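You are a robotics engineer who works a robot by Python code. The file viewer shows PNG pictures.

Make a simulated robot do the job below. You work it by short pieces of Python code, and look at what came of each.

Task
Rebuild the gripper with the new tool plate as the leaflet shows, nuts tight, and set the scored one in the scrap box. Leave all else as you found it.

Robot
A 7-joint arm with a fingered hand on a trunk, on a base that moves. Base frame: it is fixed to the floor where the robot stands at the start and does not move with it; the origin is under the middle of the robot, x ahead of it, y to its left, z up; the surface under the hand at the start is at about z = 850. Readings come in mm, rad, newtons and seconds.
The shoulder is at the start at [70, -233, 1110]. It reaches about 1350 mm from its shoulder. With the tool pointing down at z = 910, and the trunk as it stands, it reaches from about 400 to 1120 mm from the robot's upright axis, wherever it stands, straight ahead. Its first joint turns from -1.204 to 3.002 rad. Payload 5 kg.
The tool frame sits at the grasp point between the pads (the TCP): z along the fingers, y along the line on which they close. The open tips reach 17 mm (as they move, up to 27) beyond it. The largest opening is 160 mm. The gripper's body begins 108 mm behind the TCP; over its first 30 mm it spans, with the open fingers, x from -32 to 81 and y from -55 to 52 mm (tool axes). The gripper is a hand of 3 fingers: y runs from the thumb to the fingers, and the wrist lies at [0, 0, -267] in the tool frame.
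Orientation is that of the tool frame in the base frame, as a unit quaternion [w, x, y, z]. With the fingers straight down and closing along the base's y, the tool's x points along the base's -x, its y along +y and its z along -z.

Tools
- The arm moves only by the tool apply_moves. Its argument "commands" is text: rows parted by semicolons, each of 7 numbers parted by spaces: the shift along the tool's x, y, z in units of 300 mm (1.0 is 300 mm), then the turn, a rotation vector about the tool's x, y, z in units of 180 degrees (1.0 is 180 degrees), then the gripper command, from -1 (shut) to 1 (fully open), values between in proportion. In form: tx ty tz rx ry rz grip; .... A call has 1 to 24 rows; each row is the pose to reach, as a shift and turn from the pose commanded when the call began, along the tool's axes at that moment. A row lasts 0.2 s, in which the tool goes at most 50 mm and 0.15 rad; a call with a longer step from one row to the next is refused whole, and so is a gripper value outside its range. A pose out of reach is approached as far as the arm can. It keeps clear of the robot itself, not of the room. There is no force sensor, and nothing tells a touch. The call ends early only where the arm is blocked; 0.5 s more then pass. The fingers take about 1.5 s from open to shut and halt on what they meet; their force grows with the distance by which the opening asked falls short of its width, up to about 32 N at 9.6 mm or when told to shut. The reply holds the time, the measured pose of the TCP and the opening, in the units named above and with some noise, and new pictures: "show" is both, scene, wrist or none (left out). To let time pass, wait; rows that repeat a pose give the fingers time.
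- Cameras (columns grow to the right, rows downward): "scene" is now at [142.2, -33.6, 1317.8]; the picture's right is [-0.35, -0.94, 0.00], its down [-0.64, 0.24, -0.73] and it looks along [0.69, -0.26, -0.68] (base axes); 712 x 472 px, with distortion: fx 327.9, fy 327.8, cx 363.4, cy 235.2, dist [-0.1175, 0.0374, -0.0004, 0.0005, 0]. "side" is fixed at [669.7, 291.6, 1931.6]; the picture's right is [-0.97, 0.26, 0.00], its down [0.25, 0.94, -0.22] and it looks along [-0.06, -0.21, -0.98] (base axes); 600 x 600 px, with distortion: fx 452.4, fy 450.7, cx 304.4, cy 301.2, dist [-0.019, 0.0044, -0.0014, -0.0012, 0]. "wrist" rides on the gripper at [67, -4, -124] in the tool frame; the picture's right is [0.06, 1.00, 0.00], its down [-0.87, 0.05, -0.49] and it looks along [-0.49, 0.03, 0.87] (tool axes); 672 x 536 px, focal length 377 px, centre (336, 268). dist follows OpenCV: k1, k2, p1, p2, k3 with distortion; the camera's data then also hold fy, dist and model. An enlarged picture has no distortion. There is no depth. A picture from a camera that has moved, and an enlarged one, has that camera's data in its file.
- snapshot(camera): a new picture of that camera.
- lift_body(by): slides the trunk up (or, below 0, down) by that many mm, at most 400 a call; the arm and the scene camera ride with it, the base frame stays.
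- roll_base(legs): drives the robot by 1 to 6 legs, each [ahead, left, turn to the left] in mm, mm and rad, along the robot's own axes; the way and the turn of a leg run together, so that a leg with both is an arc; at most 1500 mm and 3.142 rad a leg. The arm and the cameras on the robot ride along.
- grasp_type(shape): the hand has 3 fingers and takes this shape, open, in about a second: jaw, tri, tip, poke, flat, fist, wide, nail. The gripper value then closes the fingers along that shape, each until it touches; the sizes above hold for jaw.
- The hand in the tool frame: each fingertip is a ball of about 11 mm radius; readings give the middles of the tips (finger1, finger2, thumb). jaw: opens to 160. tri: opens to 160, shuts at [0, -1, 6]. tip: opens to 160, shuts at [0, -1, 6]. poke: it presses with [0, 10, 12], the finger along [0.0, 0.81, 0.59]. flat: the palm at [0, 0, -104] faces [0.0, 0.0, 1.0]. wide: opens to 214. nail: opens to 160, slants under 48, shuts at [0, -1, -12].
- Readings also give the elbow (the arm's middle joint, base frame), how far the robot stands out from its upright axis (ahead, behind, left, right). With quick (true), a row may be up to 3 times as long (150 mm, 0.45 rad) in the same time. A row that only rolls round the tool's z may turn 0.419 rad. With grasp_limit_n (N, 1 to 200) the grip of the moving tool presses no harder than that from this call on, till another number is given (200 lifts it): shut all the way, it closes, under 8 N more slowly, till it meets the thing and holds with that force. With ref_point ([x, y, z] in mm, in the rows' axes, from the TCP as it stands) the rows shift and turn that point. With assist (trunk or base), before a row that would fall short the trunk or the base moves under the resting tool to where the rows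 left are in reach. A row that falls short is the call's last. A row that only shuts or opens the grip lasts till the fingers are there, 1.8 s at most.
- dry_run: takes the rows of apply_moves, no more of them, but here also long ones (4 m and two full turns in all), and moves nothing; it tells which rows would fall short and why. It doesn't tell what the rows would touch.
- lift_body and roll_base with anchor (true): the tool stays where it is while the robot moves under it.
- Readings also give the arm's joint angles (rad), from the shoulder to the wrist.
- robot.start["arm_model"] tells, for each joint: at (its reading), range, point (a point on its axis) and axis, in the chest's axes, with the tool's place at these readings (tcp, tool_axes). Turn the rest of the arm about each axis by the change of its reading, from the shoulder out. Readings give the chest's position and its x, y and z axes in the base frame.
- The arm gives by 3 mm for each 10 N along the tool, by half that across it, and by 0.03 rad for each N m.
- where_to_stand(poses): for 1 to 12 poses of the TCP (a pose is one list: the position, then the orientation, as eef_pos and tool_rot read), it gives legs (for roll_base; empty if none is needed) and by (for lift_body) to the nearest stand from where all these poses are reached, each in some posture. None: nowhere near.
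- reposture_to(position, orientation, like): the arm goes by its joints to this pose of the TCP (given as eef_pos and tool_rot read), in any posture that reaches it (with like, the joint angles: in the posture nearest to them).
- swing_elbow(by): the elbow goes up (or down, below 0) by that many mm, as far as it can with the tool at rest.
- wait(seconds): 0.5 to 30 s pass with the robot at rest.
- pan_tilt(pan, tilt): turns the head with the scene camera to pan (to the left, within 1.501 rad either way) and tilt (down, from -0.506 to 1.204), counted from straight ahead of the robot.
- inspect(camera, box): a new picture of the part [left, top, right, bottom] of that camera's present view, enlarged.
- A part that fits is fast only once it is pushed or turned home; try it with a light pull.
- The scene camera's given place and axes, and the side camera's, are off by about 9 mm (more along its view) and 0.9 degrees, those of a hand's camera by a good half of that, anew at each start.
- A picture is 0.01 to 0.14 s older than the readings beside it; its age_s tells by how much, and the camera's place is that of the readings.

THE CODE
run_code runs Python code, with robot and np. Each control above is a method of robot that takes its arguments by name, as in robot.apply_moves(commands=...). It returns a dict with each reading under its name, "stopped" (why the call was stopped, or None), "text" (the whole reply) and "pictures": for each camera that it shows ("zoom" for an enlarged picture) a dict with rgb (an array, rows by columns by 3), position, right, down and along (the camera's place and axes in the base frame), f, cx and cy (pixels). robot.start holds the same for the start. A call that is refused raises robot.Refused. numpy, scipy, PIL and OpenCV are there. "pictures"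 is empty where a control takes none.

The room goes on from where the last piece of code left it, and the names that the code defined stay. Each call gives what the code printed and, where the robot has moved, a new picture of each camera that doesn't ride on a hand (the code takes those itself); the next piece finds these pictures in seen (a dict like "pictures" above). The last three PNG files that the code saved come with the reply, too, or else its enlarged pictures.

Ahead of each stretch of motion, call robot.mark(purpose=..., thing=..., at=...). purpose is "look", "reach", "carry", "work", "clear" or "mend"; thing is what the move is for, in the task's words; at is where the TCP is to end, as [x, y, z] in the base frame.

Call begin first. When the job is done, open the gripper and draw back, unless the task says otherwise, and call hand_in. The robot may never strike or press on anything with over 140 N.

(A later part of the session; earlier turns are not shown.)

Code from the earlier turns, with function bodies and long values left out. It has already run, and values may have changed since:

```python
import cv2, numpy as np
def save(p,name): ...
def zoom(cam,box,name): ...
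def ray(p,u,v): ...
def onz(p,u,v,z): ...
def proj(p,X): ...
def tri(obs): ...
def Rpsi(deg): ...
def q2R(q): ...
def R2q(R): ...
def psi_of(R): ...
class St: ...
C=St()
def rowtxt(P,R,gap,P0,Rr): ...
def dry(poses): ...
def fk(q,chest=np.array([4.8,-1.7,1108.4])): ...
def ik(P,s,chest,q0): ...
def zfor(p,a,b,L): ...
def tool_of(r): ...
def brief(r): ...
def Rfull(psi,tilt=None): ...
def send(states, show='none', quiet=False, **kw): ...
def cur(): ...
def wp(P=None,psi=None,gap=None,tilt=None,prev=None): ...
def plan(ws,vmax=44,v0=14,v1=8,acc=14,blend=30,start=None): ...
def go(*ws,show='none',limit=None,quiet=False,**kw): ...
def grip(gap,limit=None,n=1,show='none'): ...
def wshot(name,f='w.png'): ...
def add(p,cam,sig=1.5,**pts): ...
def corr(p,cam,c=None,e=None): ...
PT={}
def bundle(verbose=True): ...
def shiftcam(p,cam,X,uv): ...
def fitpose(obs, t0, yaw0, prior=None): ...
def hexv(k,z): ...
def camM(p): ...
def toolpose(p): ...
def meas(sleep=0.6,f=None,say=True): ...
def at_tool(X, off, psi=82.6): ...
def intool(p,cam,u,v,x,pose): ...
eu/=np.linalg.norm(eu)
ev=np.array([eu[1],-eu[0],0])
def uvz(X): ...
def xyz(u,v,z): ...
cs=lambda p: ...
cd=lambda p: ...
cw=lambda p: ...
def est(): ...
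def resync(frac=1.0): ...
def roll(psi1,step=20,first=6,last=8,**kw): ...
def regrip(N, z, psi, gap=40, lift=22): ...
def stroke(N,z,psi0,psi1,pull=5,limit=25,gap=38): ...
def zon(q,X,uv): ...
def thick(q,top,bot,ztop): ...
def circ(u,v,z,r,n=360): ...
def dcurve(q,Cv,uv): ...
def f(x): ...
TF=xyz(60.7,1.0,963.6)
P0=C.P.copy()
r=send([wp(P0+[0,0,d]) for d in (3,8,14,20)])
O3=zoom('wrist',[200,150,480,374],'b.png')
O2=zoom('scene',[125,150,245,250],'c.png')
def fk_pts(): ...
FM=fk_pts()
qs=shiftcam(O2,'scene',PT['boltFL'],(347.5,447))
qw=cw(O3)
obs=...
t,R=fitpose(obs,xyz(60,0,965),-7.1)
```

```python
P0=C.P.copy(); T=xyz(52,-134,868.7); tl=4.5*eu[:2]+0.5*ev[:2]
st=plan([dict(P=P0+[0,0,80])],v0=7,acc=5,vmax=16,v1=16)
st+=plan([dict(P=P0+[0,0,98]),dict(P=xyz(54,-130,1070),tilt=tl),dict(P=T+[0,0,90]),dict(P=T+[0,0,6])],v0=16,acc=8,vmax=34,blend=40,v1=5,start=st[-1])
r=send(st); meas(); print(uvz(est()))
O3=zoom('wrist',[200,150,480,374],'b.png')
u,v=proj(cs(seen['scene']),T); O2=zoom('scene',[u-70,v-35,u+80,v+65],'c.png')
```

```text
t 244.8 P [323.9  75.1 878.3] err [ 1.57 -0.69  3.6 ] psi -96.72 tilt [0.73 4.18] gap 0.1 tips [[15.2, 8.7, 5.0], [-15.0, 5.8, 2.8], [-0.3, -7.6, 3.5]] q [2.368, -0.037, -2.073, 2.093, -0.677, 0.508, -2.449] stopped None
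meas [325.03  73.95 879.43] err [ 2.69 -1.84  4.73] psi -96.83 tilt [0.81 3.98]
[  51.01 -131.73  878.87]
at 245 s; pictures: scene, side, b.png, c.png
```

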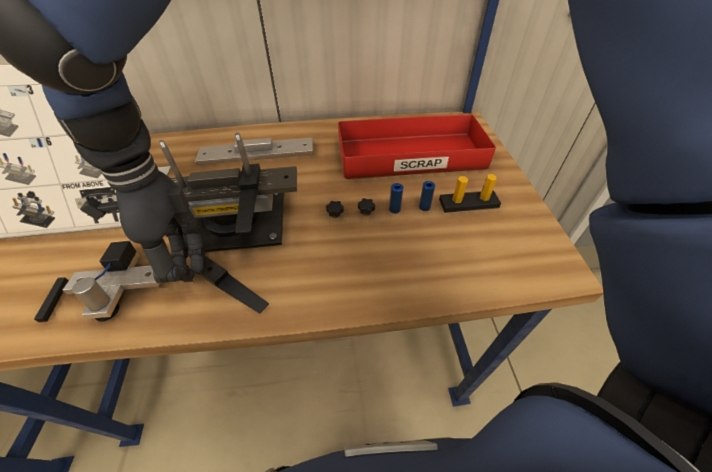

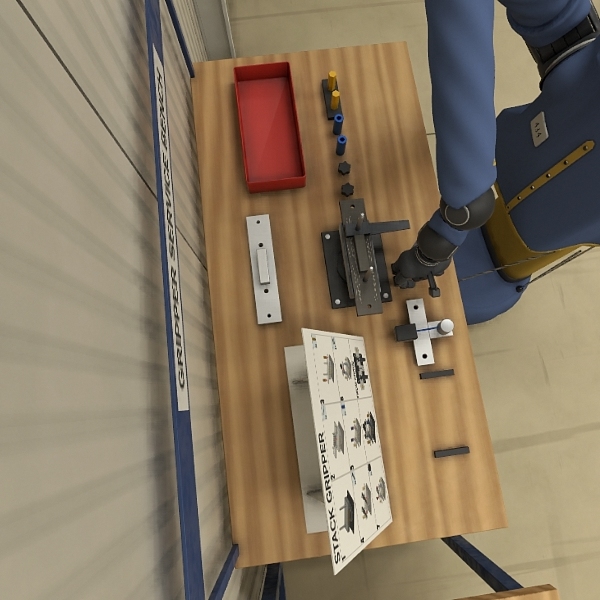

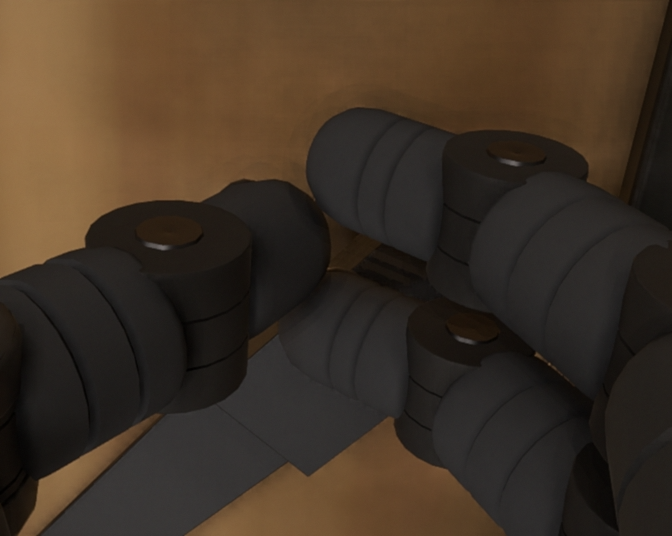

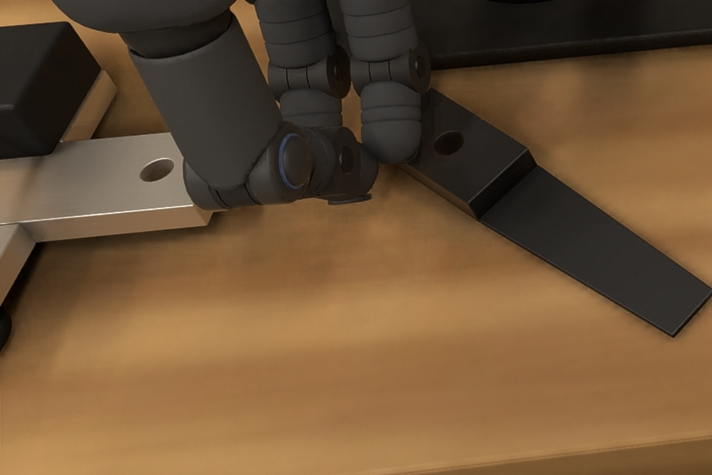

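```python
robot.mark(purpose='mend',thing='left finger (lift clear of it)',at=xyz(40,-130,960).round().tolist())
r=go(dict(P=C.P+[0,0,70],tilt=[0,0]),dict(P=xyz(0,-120,1010),psi=215),dict(P=xyz(-60,-62,1015),psi=172.9),v0=8,blend=35)
robot.mark(purpose='reach',thing='right finger',at=xyz(-60,-58,950).round().tolist())
r=robot.grasp_type(shape='nail'); C.gap=160; C.last=r; brief(r)
r=go(dict(P=xyz(-60,-60,985),gap=40),v0=20,v1=10)
r=grip(40)
meas(f='c.png')
O2=zoom('scene',[180,110,330,230],'a.png')
O1=zoom('scene',[160,235,290,325],'b.png')
```

```text
t 248.5 P [ 379.2  -43.  1015.6] err [-0.73  1.25  0.6 ] psi 173.23 tilt [-0.01 -0.23] gap 0.1 tips [[15.5, 5.4, 5.2], [-15.2, 4.6, 3.8], [1.1, -3.8, 1.6]] q [2.475, 0.244, -1.998, 2.121, -0.944, 0.644, -1.129] stopped None
t 249.4 P [ 378.9  -42.8 1015.5] err [-1.03  1.45  0.5 ] psi 173.23 tilt [ 0.11 -0.12] gap 159.4 tips [[14.3, 80.6, 10.2], [-15.0, 88.3, 6.6], [0.6, -86.6, 7.1]] q [2.473, 0.244, -1.998, 2.121, -0.944, 0.646, -1.127] stopped None
t 251.1 P [382.4 -43.  985.2] err [0.48 1.5  0.2 ] psi 173.23 tilt [ 0.11 -0.12] gap 66.0 tips [[15.3, 33.5, -8.6], [-15.2, 35.4, -7.6], [0.6, -52.4, 5.4]] q [2.433, 0.236, -2.011, 2.135, -0.935, 0.59, -1.119] stopped None
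t 251.8 P [382.4 -43.1 985.3] err [0.48 1.4  0.3 ] psi 173.23 tilt [ 0.11 -0.12] gap 43.9 tips [[14.9, 29.4, -11.5], [-15.2, 29.9, -11.6], [0.1, -35.8, -10.4]] q [2.433, 0.237, -2.011, 2.135, -0.935, 0.59, -1.119] stopped None
meas [382.62 -44.15 984.32] err [ 0.71  0.35 -0.68] psi 173.22 tilt [-0.12 -0.06]
at 252 s; pictures: scene, side, c.png, a.png, b.png
```

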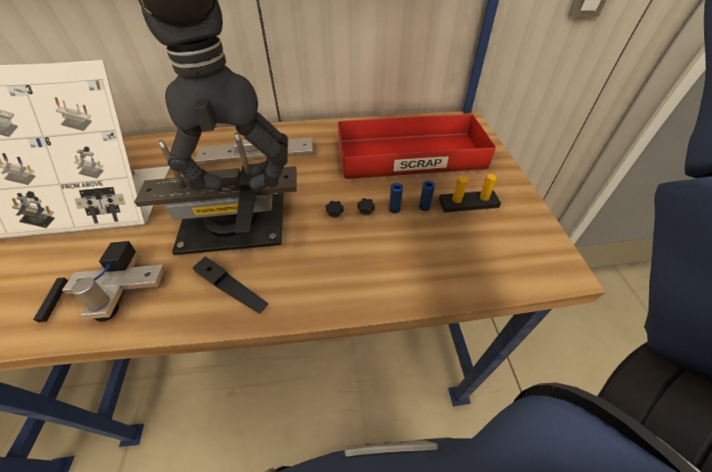

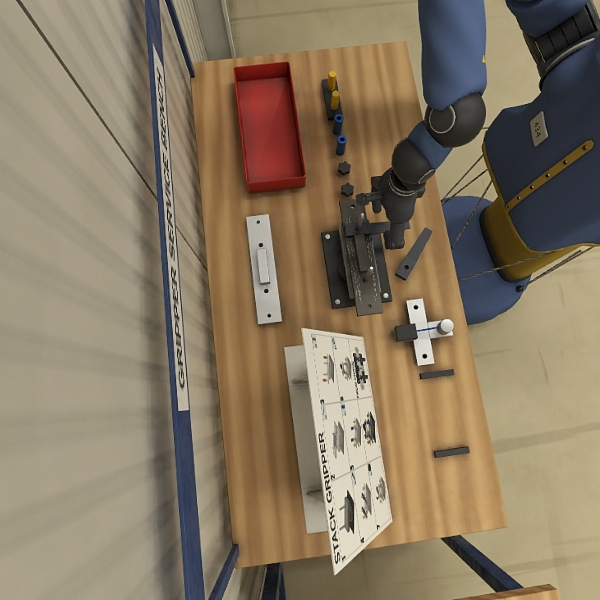

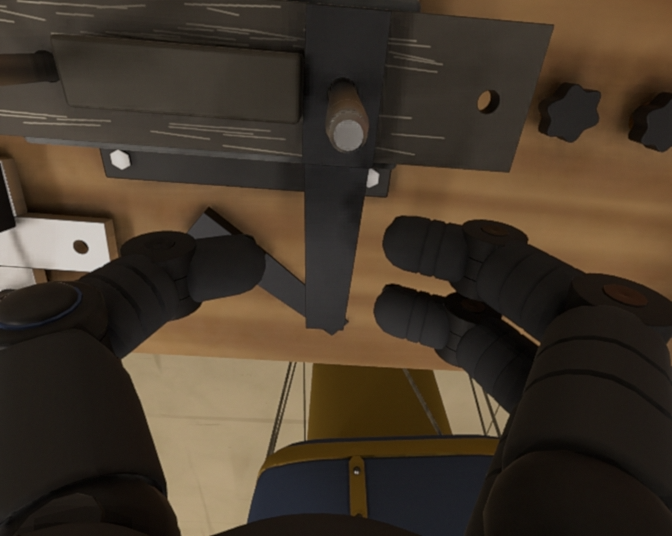

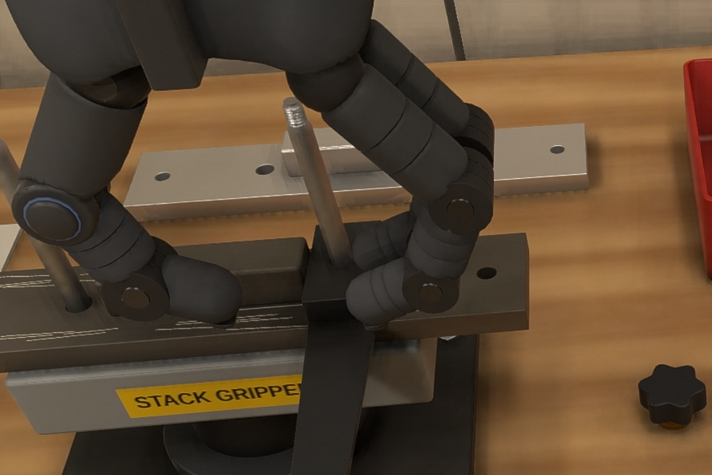

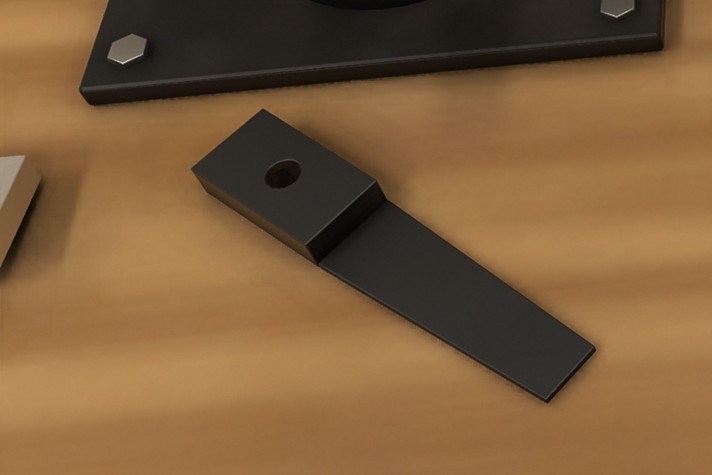

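```python
O4=zoom('scene',[200,160,275,210],'a.png')
O5=zoom('wrist',[200,190,470,380],'b.png')
O6=zoom('side',[365,195,425,255],'c.png')
P_,R_=est(),C.mR
for t_ in C.last['fingertips']: print(proj(cs(O4),P_+R_@np.array(t_)),proj(cs(O4),P_+R_@(np.array(t_)+[0,0,11])),proj(cw(O5),P_+R_@np.array(t_)))
```

```text
[552.08 110.12] [567.32 160.95] [527.59 172.77]
[541.35 222.06] [557.37 273.02] [498.9  341.69]
[147.75 202.19] [170.24 253.  ] [ 78.76 230.47]
at 252 s; pictures: a.png, b.png, c.png
```

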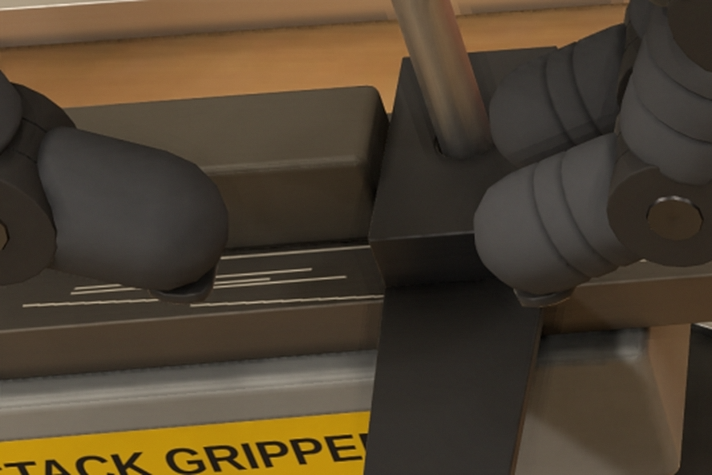

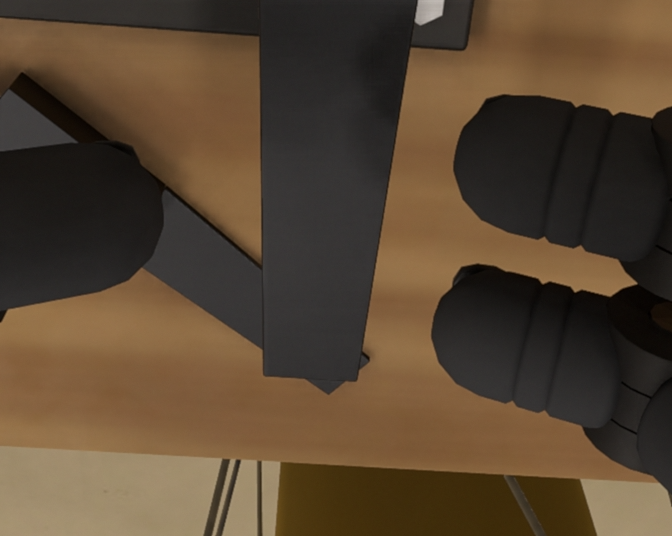

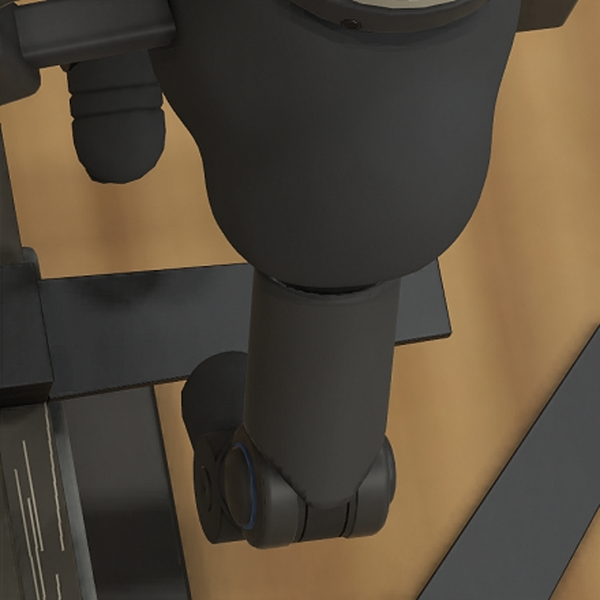

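```python
pW=C.pic
print([uvz(onz(cw(pW),*q,z)) for q,z in [((305,165),949),((366,167),949),((305,328),946.6),((344,330),946.6)]], uvz(tri([(cw(pW),349,135),(cs(O2),290,101)])[0]))
TF=xyz(-60.5,-59,945.5)
r=go(dict(P=TF),v0=8,v1=3,acc=5); meas(f='c.png'); print(uvz(est()))
O4=zoom('scene',[208,182,283,232],'a.png')
O5=zoom('wrist',[200,170,470,380],'b.png')
```

```text
[array([-46.36, -30.93, 949.  ]), array([-73.44, -29.82, 949.  ]), array([ -49.23, -124.9 ,  946.6 ]), array([ -71.67, -124.7 ,  946.6 ])] [ -60.09   -0.46 1038.37]
t 253.3 P [383.5 -43.9 945.1] err [ 0.65  1.22 -0.4 ] psi 173.23 tilt [ 0.11 -0.12] gap 40.2 tips [[14.1, 29.9, -12.2], [-15.1, 30.3, -12.6], [0.0, -31.7, -13.4]] q [2.386, 0.222, -2.039, 2.155, -0.915, 0.518, -1.101] stopped None
meas [381.77 -45.3  944.96] err [-1.08 -0.18 -0.54] psi 173.15 tilt [-0.04 -0.03]
[-60.01 -59.27 945.03]
at 253 s; pictures: scene, side, c.png, a.png, b.png
```

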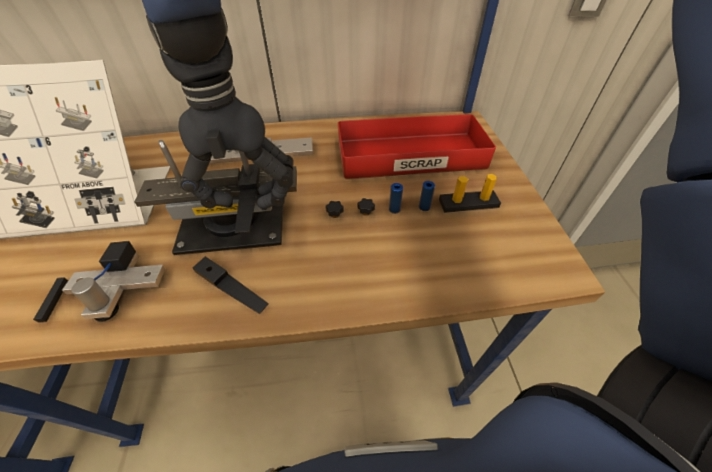

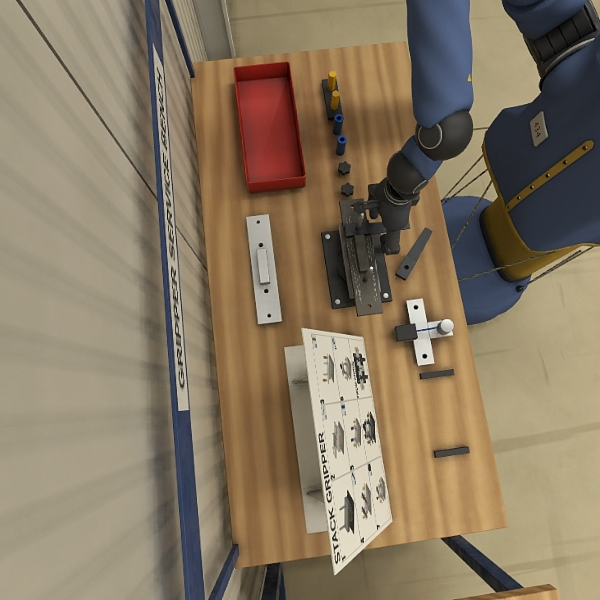

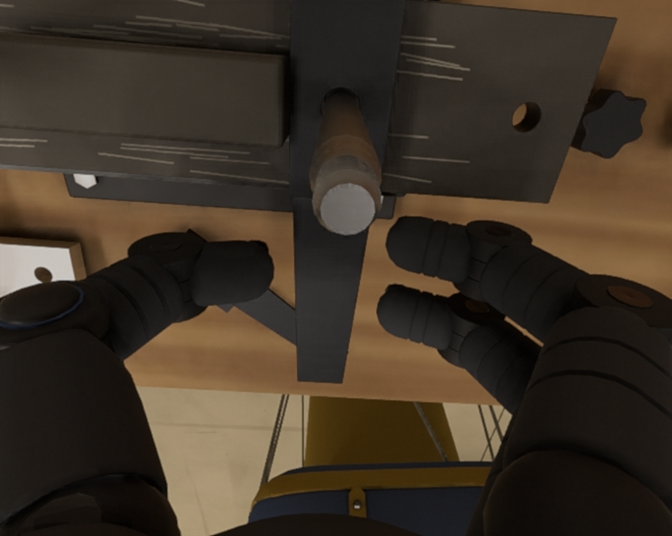

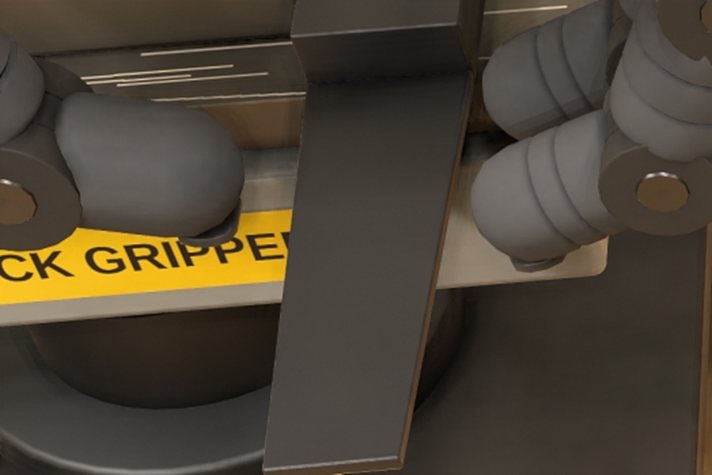

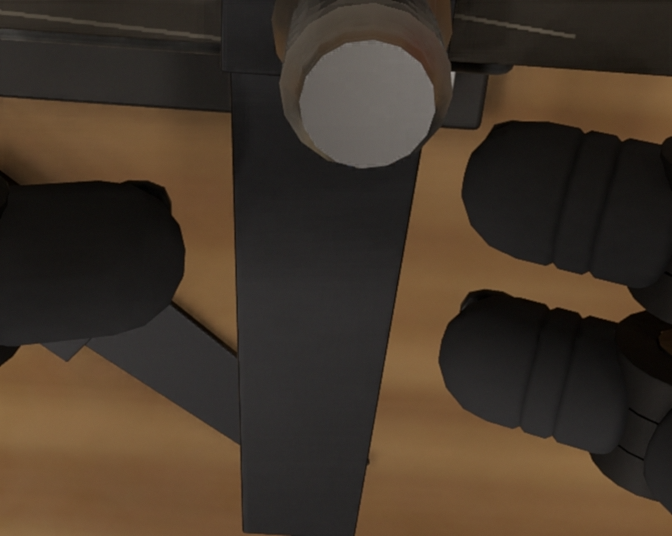

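```python
q=shiftcam(O4,'scene',xyz(-49,-124.7,946.6),(262,469))
print('block FL',proj(q,xyz(-45.4,-27.5,958.2)),'root',proj(q,xyz(-45.6,-27.5,949)))
for nm,u_,v_ in [('thumb nail mid',-60+23,-59.3),('thumb nail near',-60+27,-59.3-7.5),('f2 nail near',-60-26,-74.3-6.5)]:
    print(nm,[(z,proj(q,xyz(u_,v_,z)).round()) for z in (940,942,944.5)])
r=grip(0,limit=5); meas(); print(uvz(est()))
O4=zoom('scene',[208,182,283,232],'a.png')
O5=zoom('wrist',[200,170,470,380],'b.png')
```

```text
block FL [291.14  31.67] root [306.57  70.28]
thumb nail mid [(940, array([251., 229.])), (942, array([247., 221.])), (944.5, array([243., 210.]))]
thumb nail near [(940, array([222., 260.])), (942, array([218., 252.])), (944.5, array([214., 242.]))]
f2 nail near [(940, array([521., 289.])), (942, array([518., 281.])), (944.5, array([515., 271.]))]
t 254.8 P [383.6 -43.7 945.2] err [ 0.75  1.42 -0.3 ] psi 173.23 tilt [ 0.11 -0.12] gap 20.9 tips [[15.5, 21.0, -12.2], [-15.3, 19.1, -12.1], [-0.4, -23.0, -13.1]] q [2.386, 0.222, -2.039, 2.155, -0.915, 0.518, -1.101] stopped None
meas [381.89 -45.07 945.05] err [-0.95  0.05 -0.45] psi 173.15 tilt [-0.02 -0.05]
[-59.78 -59.19 945.12]
at 255 s; pictures: scene, side, a.png, b.png
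```

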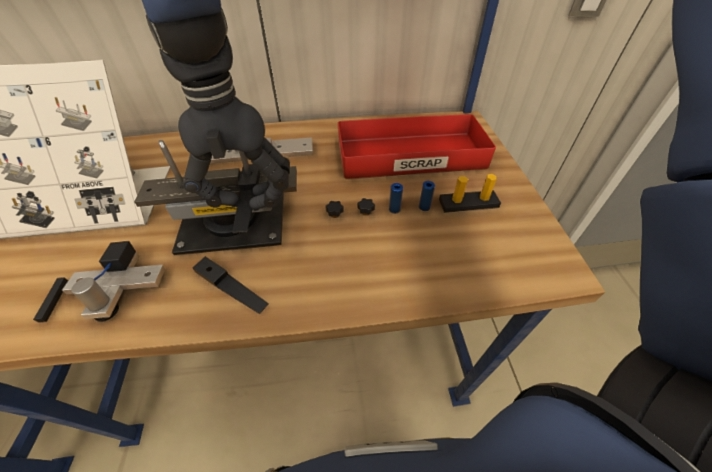

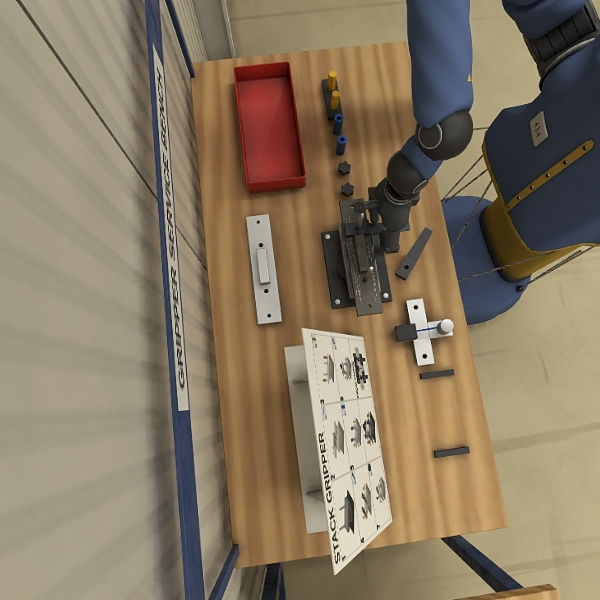

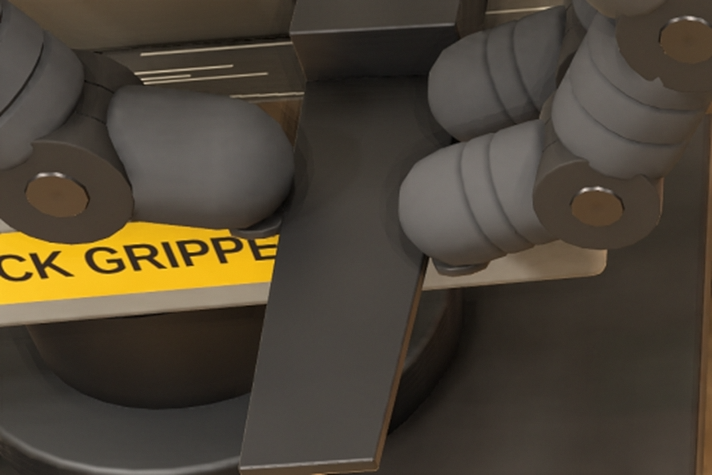

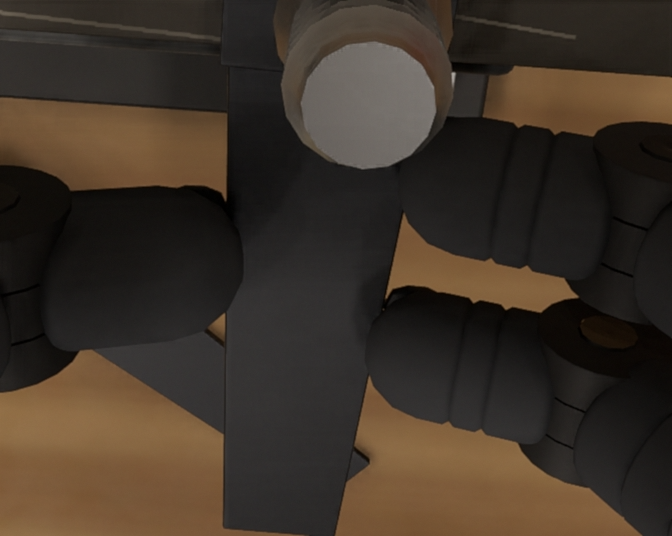

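```python
P0=C.P.copy()
r=send([wp(P0,gap=30),wp(P0+[0,-0.5,-2.0],gap=30),wp(P0+[0,-0.5,-2.0],gap=0)],grasp_limit_n=8); meas(); print(uvz(est()))
O4=zoom('scene',[208,182,283,232],'a.png')
O5=zoom('wrist',[200,170,470,380],'b.png')
```

```text
t 256.7 P [382.2 -44.8 942.5] err [-0.65  0.82 -1.  ] psi 173.23 tilt [ 0.11 -0.12] gap 21.0 tips [[14.9, 21.1, -12.1], [-15.3, 17.9, -11.9], [-0.2, -24.1, -13.4]] q [2.384, 0.22, -2.039, 2.157, -0.913, 0.515, -1.1] stopped None
meas [382.29 -43.75 943.09] err [-0.56  1.87 -0.41] psi 173.24 tilt [-0.06 -0.09]
[-59.74 -59.7  942.79]
at 257 s; pictures: scene, side, a.png, b.png
```

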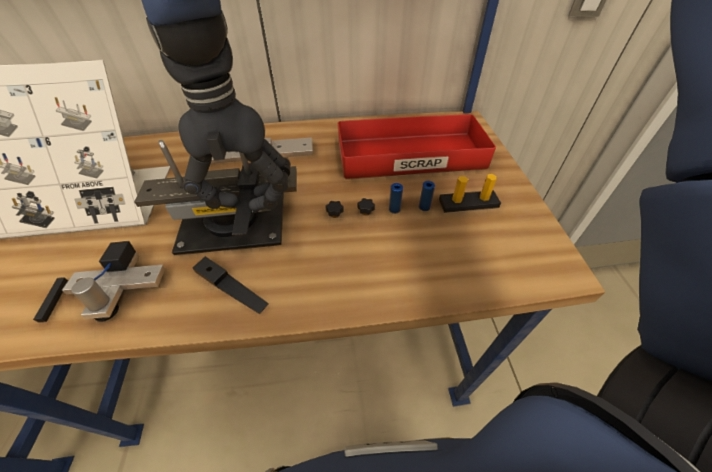

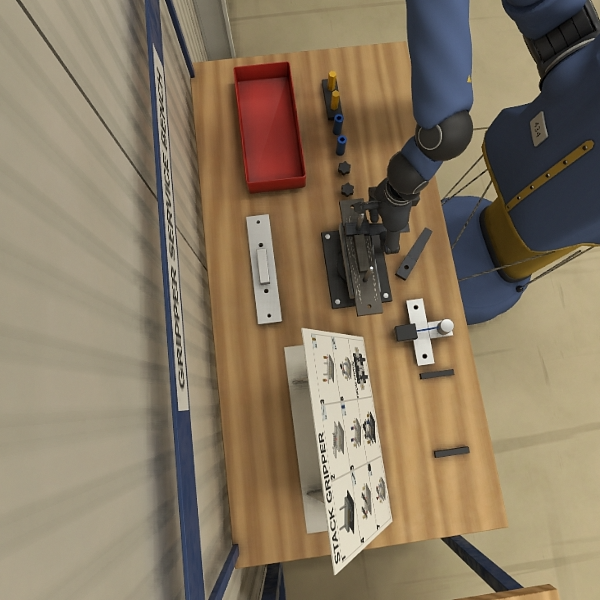

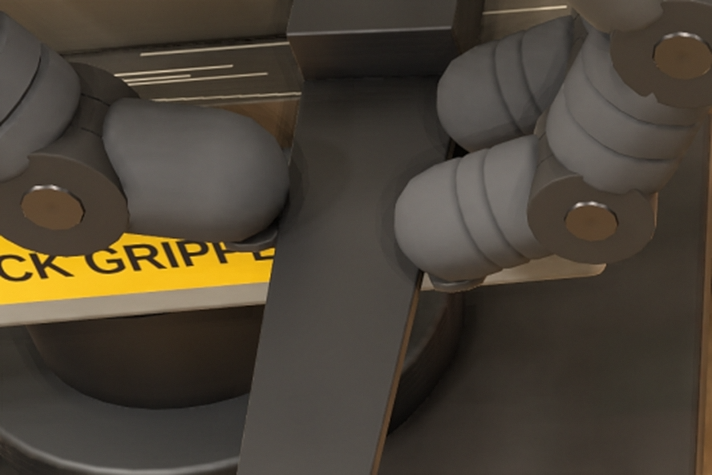

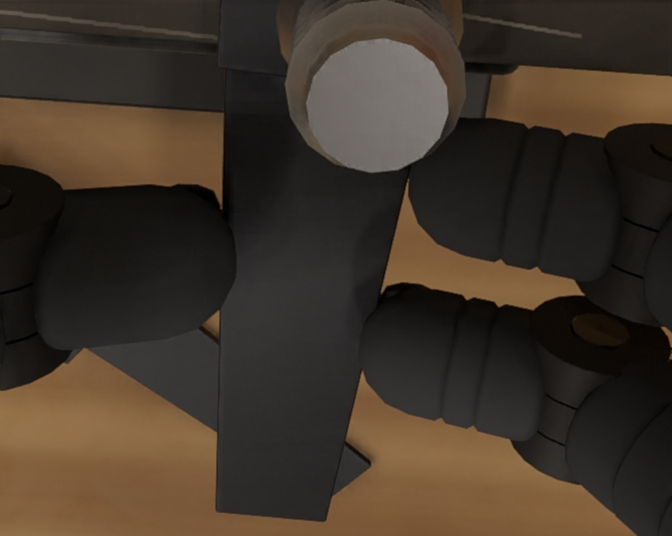

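```python
P0=C.P.copy()
r=send([wp(P0+[0,0,1.2]),wp(P0+[0,0,1.2])],grasp_limit_n=20); meas()
O4=zoom('scene',[208,182,283,232],'a.png')
r=send([wp(P0+[0,0,d]) for d in (4,9,15,22)]); meas(1.5); print(uvz(est()))
O5=zoom('wrist',[200,170,470,380],'b.png')
O6=zoom('scene',[195,150,300,240],'c.png')
```

```text
t 257.4 P [382.3 -44.2 943.4] err [-0.55  1.42 -1.3 ] psi 173.23 tilt [ 0.11 -0.12] gap 19.5 tips [[15.1, 21.2, -12.1], [-15.3, 17.9, -11.9], [0.8, -22.9, -12.5]] q [2.384, 0.222, -2.039, 2.157, -0.915, 0.517, -1.101] stopped None
meas [382.7  -44.11 943.58] err [-0.14  1.51 -1.12] psi 173.22 tilt [-0.   -0.19]
t 258.6 P [381.4 -44.3 961.9] err [-1.45  1.32 -3.6 ] psi 173.35 tilt [0.13 0.22] gap 14.6 tips [[15.1, 19.6, -11.0], [-14.8, 17.6, -11.0], [-0.1, -22.5, -11.2]] q [2.403, 0.232, -2.025, 2.147, -0.925, 0.553, -1.112] stopped None
meas [380.38 -44.93 962.38] err [-2.47  0.69 -3.12] psi 173.35 tilt [0.05 0.23]
[-60.24 -61.   962.14]
at 259 s; pictures: scene, side, a.png, b.png, c.png
```

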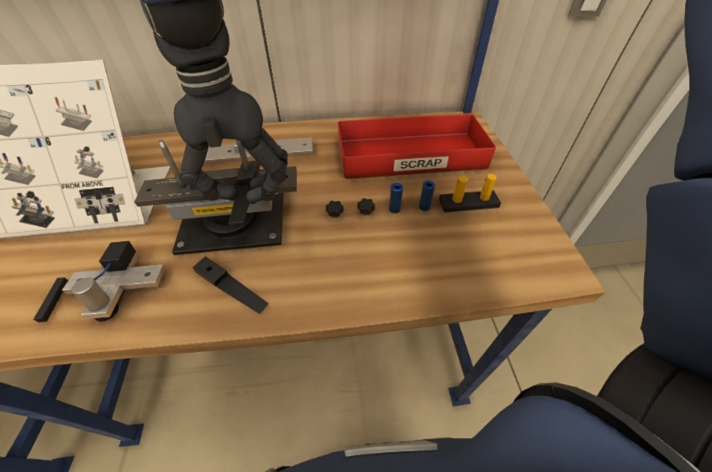

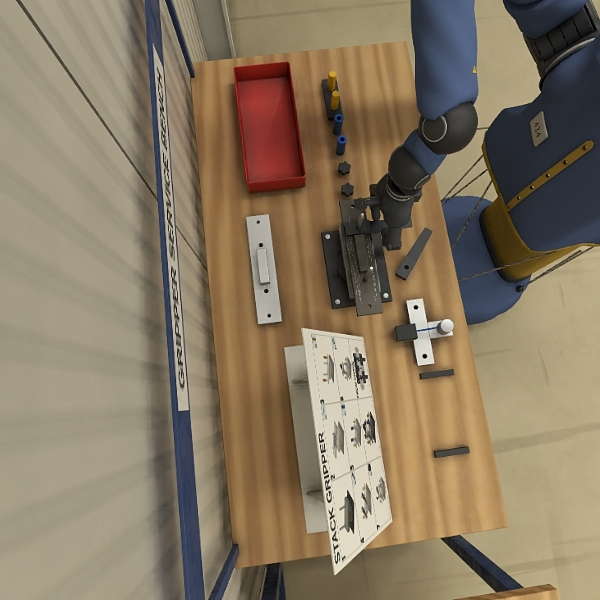

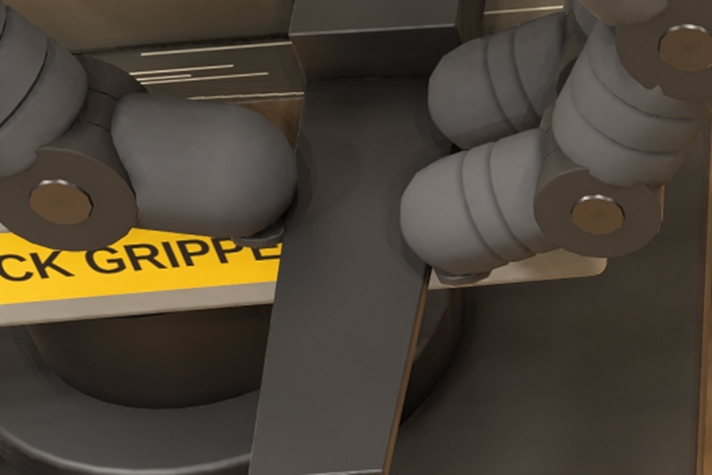

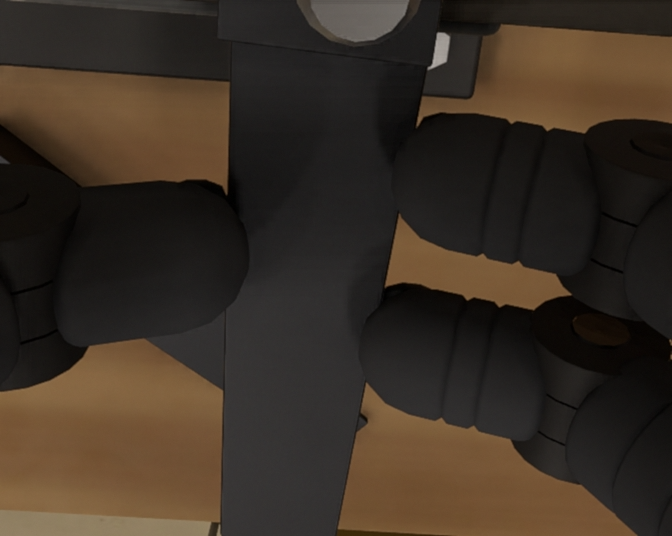

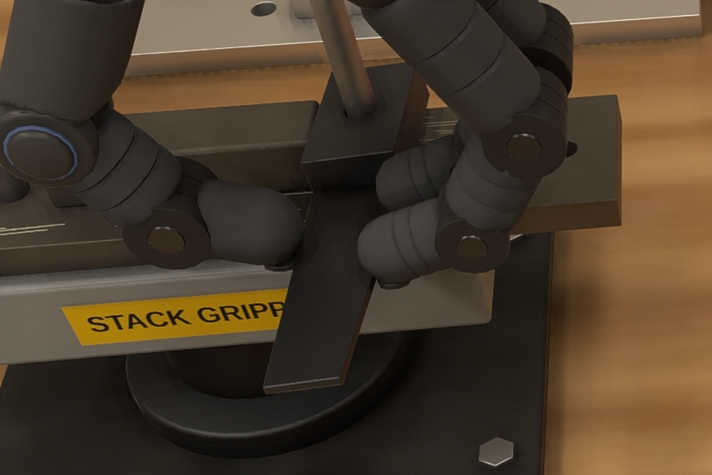

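```python
qs=shiftcam(O6,'scene',PT['boltFR'],(496,451.5)); qw=cw(O5)
obs=[(qw,FM['FL'],(218,38),2),(qw,FM['FR'],(433,66),2),(qs,FM['tL'],(263,388),1.5),(qs,FM['tR'],(344,379),1.5),(qs,FM['FL'],(301,161),1.5),(qs,FM['FR'],(394,151),1.5),(qs,FM['BR'],(411,61),1.5)]
t,R=fitpose(obs,xyz(-60,0,960),-7.1)
print(uvz(t),'tip',uvz(t+R@FM['tL']),'at grasp',uvz(t+R@[-61,0,0]))
save(C.pic,'a.png')
```

```text
t [438.97 -51.98 954.39] tilt [-2.7   5.96] yaw -8.35 sd [0.22 0.32 0.33] [1.01 0.34 0.19] res [-0.7  1.  -0.7 -0.8  1.1  0.2 -0.2 -0.1 -0.7 -0.  -0.7 -0.5  3.  -0.1]
[-60.37  -2.46 954.39] tip [ -46.18 -126.13  967.85] at grasp [-58.86 -63.16 960.24]
at 259 s; pictures: a.png
```

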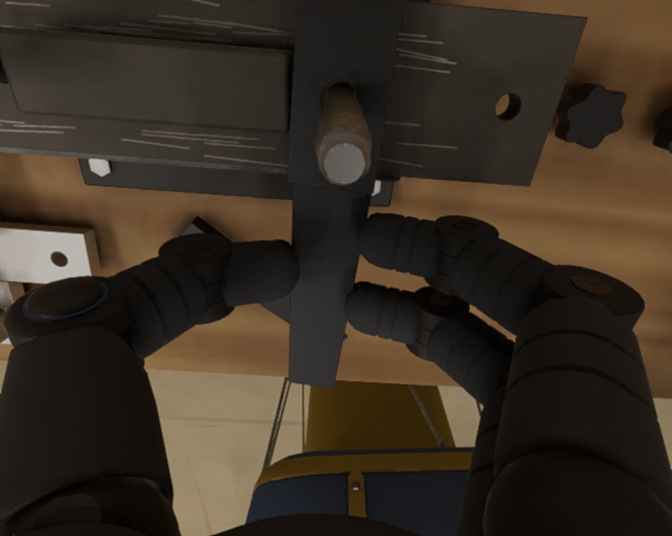

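```python
robot.mark(purpose='carry',thing='right finger',at=xyz(-185,-150,852).round().tolist())
P0=C.P.copy(); tl=-3.8*eu[:2]
r=send([wp(P0+[0.3,0,-1],tilt=tl*0.5),wp(P0+[0.6,0,0],tilt=tl),wp(P0+[0.6,0,5],tilt=tl),wp(P0+[0.6,0,12],tilt=tl),wp(P0+[0.6,0,20],tilt=tl)]); meas(f='a.png'); print(uvz(est()))
O5=zoom('wrist',[220,0,470,400],'b.png')
O6=zoom('scene',[195,140,300,230],'c.png')
```

```text
t 260.1 P [383.4 -45.4 985.9] err [-0.05  0.22  0.4 ] psi 173.24 tilt [-0.34 -3.88] gap 0.2 tips [[15.7, 8.4, -11.9], [-15.5, 7.0, -12.0], [-0.1, -9.4, -13.6]] q [2.454, 0.229, -2.011, 2.166, -0.937, 0.531, -1.093] stopped None
meas [382.12 -46.93 985.41] err [-1.33 -1.31 -0.09] psi 173.25 tilt [-0.45 -3.79]
[-61.55 -58.96 985.65]
at 260 s; pictures: scene, side, a.png, b.png, c.png
```

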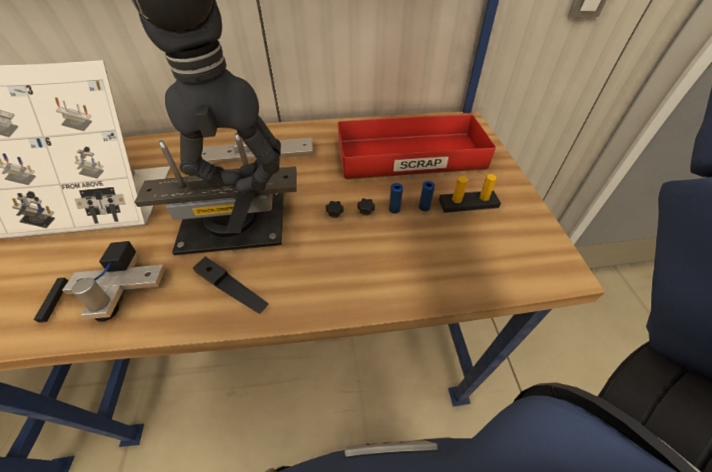

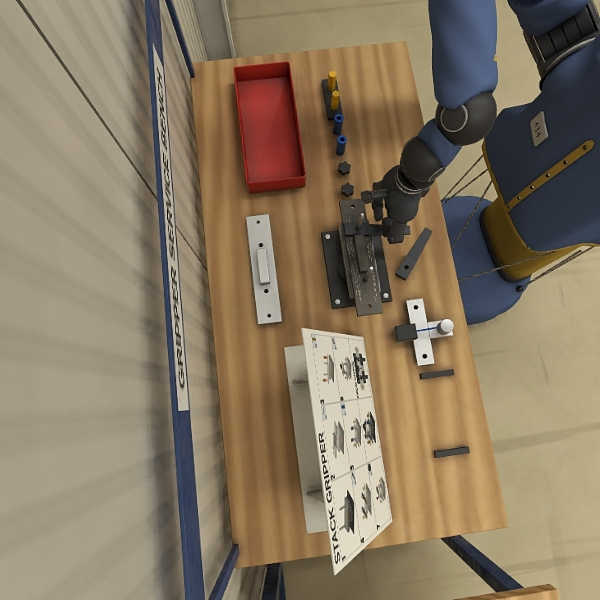

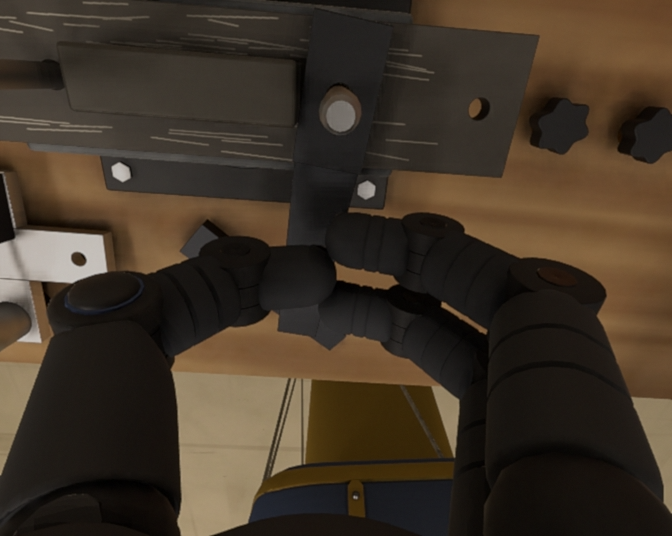

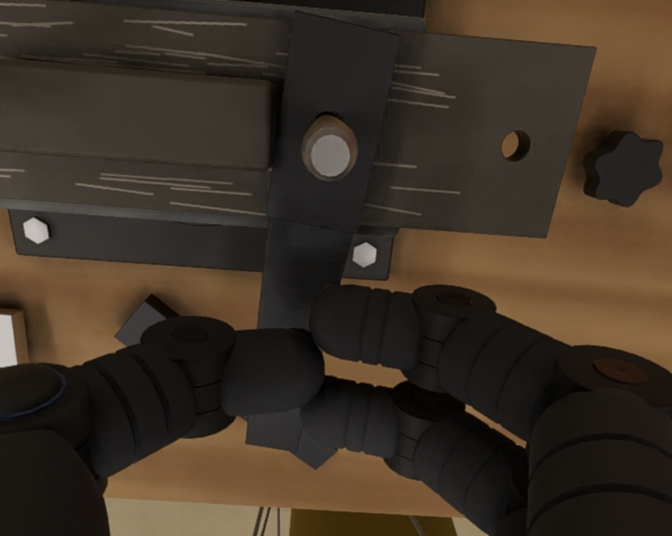

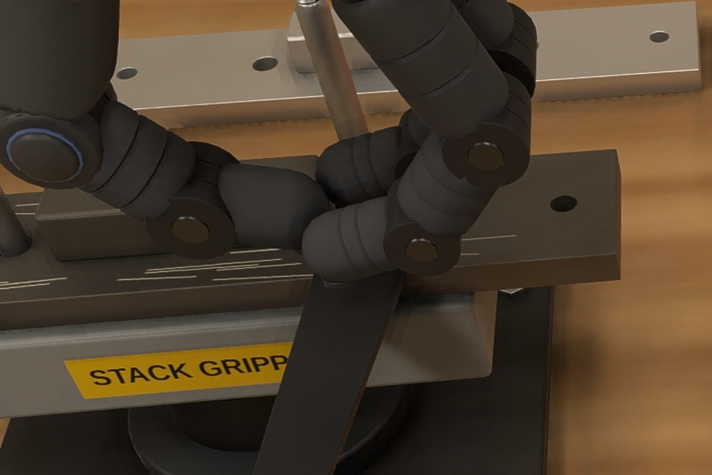

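```python
q=shiftcam(O5,'wrist',PT['studR'],(330,156))
cs4=np.array([uvz(onz(q,*p_,958.2)) for p_ in [(296,12),(397,34),(356,232),(267,218)]]); print(cs4,cs4.mean(0),uvz(onz(q,246,445,946.6)))
print('rib',[uvz(onz(q,*p_,963)) for p_ in [(274,80),(267,169)]])
d=(cs4[0]+cs4[1]-cs4[2]-cs4[3])[:2]; yawF=np.degrees(np.arctan2(-d[0],d[1])); print('yaw',yawF)
robot.mark(purpose='mend',thing='right finger (take it by its block)',at=xyz(-58,-17,962).round().tolist())
r=go(dict(P=C.P+[0,0,18],tilt=[0,0]),v0=10)
r=robot.grasp_type(shape='jaw'); C.gap=160; C.last=r; brief(r)
```

```text
[[-48.26  30.03 958.2 ]
 [-75.96  27.11 958.2 ]
 [-69.76 -26.68 958.2 ]
 [-41.33 -24.42 958.2 ]] [-58.83   1.51 958.2 ] [ -32.66 -119.84  946.6 ]
rib [array([-43.23,  13.43, 963.  ]), array([-41.66,  -9.52, 963.  ])]
yaw 6.914685167808314
t 261.3 P [ 382.2  -45.9 1002.1] err [-1.25 -0.28 -1.4 ] psi 173.23 tilt [-0.25 -0.33] gap 0.2 tips [[15.0, 5.8, -13.7], [-14.3, 3.5, -12.9], [-0.1, -6.3, -15.4]] q [2.457, 0.243, -2.005, 2.124, -0.946, 0.625, -1.131] stopped None
t 262.3 P [ 382.2  -45.8 1002.1] err [-1.25 -0.18 -1.4 ] psi 173.23 tilt [-0.25 -0.33] gap 159.1 tips [[15.0, 86.1, 8.2], [-14.5, 83.1, 8.6], [0.1, -87.7, 7.6]] q [2.457, 0.243, -2.005, 2.122, -0.948, 0.625, -1.131] stopped None
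at 262 s; pictures: scene, side
```

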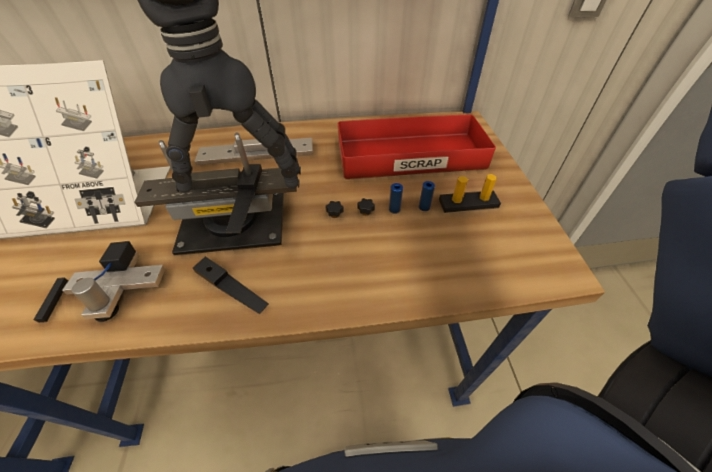

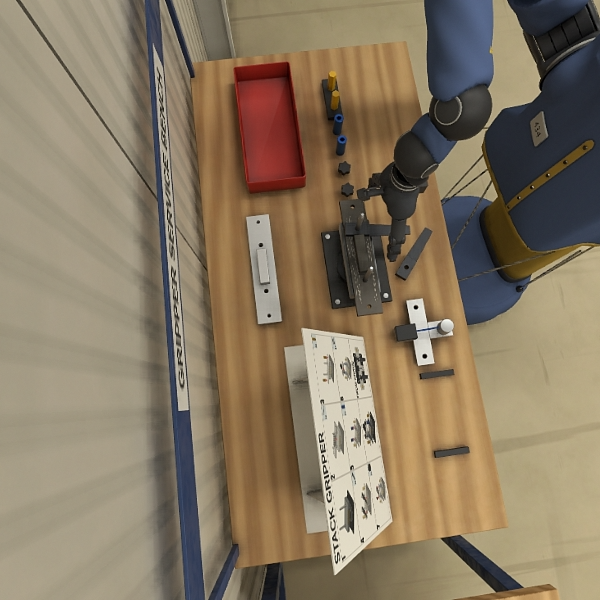

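```python
TF=xyz(-57.9,-17.8,962)
r=go(dict(P=xyz(-58,-45,1003),psi=182,gap=100),dict(P=TF+[0,0,35],psi=189,gap=52),dict(P=TF+[0,0,12]),v0=10,v1=5,blend=15); meas(f='a.png'); print(uvz(est()))
P_,R_=est(),C.mR
print([uvz(P_+R_@np.array(t_)) for t_ in r['fingertips']])
O5=zoom('wrist',[170,110,490,366],'b.png')
O6=zoom('scene',[200,145,290,205],'c.png')
```

```text
t 264.2 P [422.  -47.4 972.7] err [-2.05  0.24 -1.3 ] psi -171.05 tilt [-0.11 -0.12] gap 68.9 tips [[14.8, 41.4, 6.2], [-14.6, 38.5, 6.8], [0.6, -52.0, 4.6]] q [2.424, 0.216, -2.086, 2.068, -0.909, 0.588, -1.464] stopped None
meas [422.13 -48.17 971.81] err [-1.92 -0.54 -2.19] psi -170.92 tilt [-0.18 -0.12]
[-58.3  -19.75 972.26]
[array([-93.95,   6.02, 966.22]), array([-99.36, -23.02, 965.56]), array([ -8.2 , -33.66, 967.48])]
at 264 s; pictures: scene, side, a.png, b.png, c.png
```

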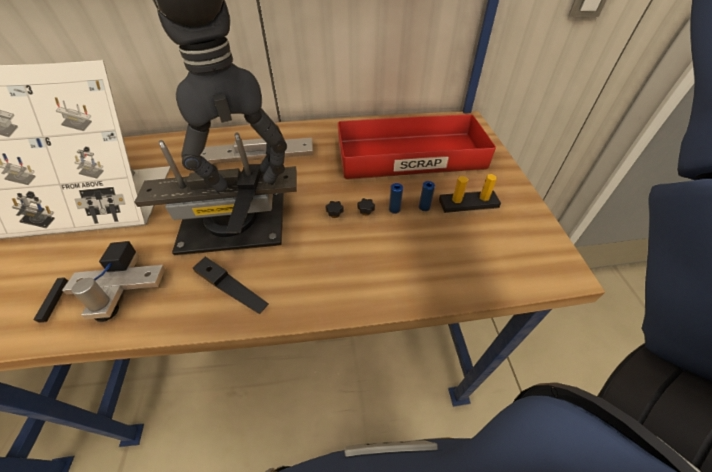

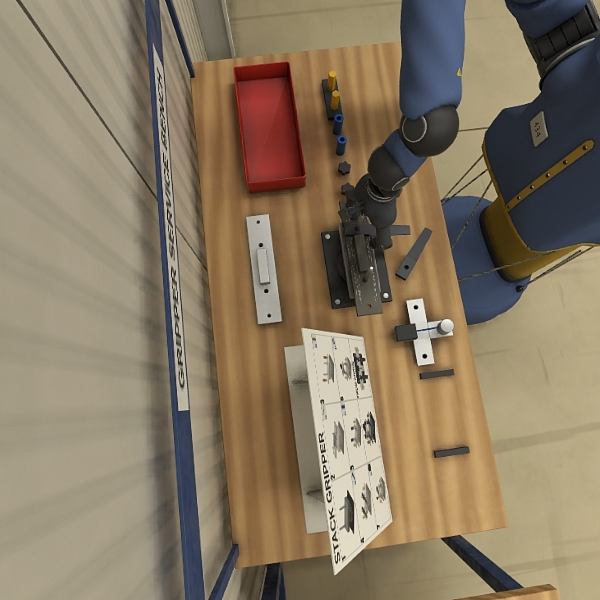

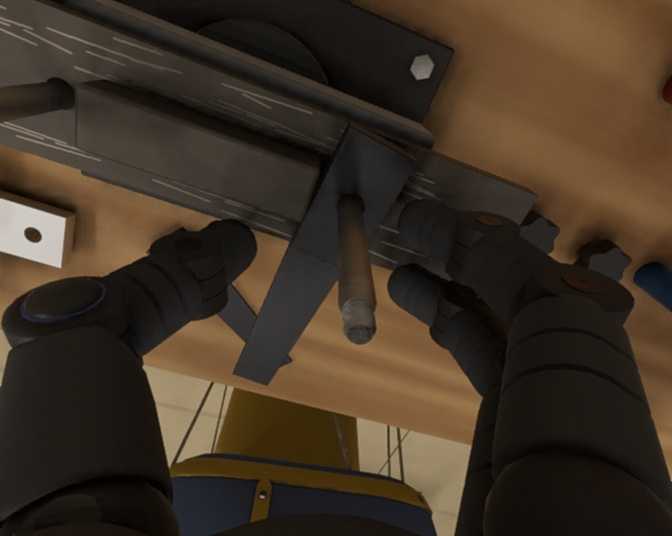

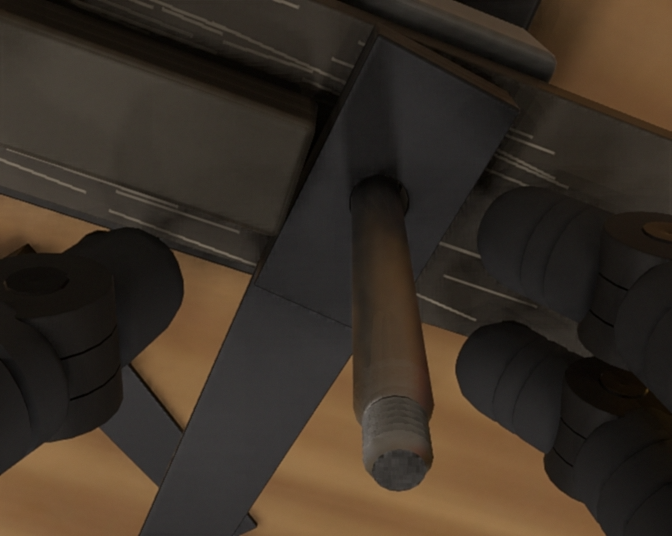

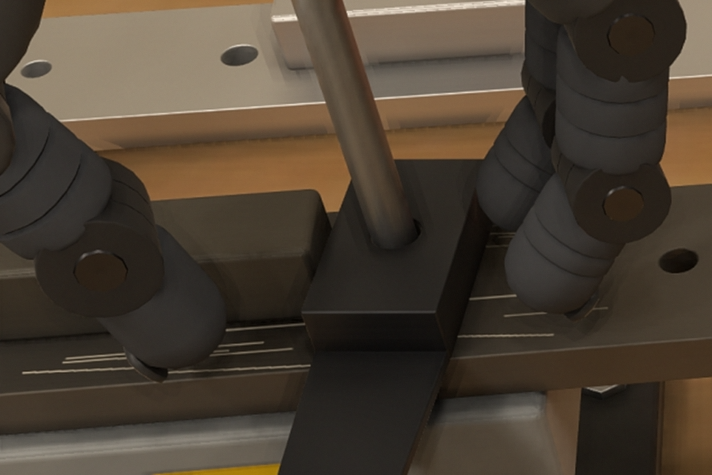

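```python
def toolray(p,u,v):
    o,d=ray(cw(p),u,v); P,R=toolpose(p); return R.T@(o-P),R.T@d
def toolz(p,u,v,z):
    o,d=toolray(p,u,v); return o+d*(z-o[2])/d[2]
zt=est()[2]
cor={n:toolz(O5,*q,zt-958.2) for n,q in dict(BL=(376,33),BR=(517,110),FL=(252,285)).items()}; print(cor)
rib=toolz(O5,275,237,zt-963); print('rib front corner',rib, 'rib front edge',toolz(O5,0,143,zt-963))
print('stud tip',toolz(O5,397,471,zt-1038.1))
av=cor['BL']-cor['FL']; print(np.linalg.norm(av),np.degrees(np.arctan2(av[1],av[0])))
```

```text
{'BL': array([49.7 ,  4.11, 14.06]), 'BR': array([38.07, 31.16, 14.06]), 'FL': array([ -1.42, -17.31,  14.06])}
rib front corner [ 11.78 -12.42   9.26] rib front edge [ 26.86 -62.82   9.26]
stud tip [ 18.13   6.91 -65.84]
55.421122505942435 22.73107715766264
at 264 s; pictures: none, as the robot has not moved
```

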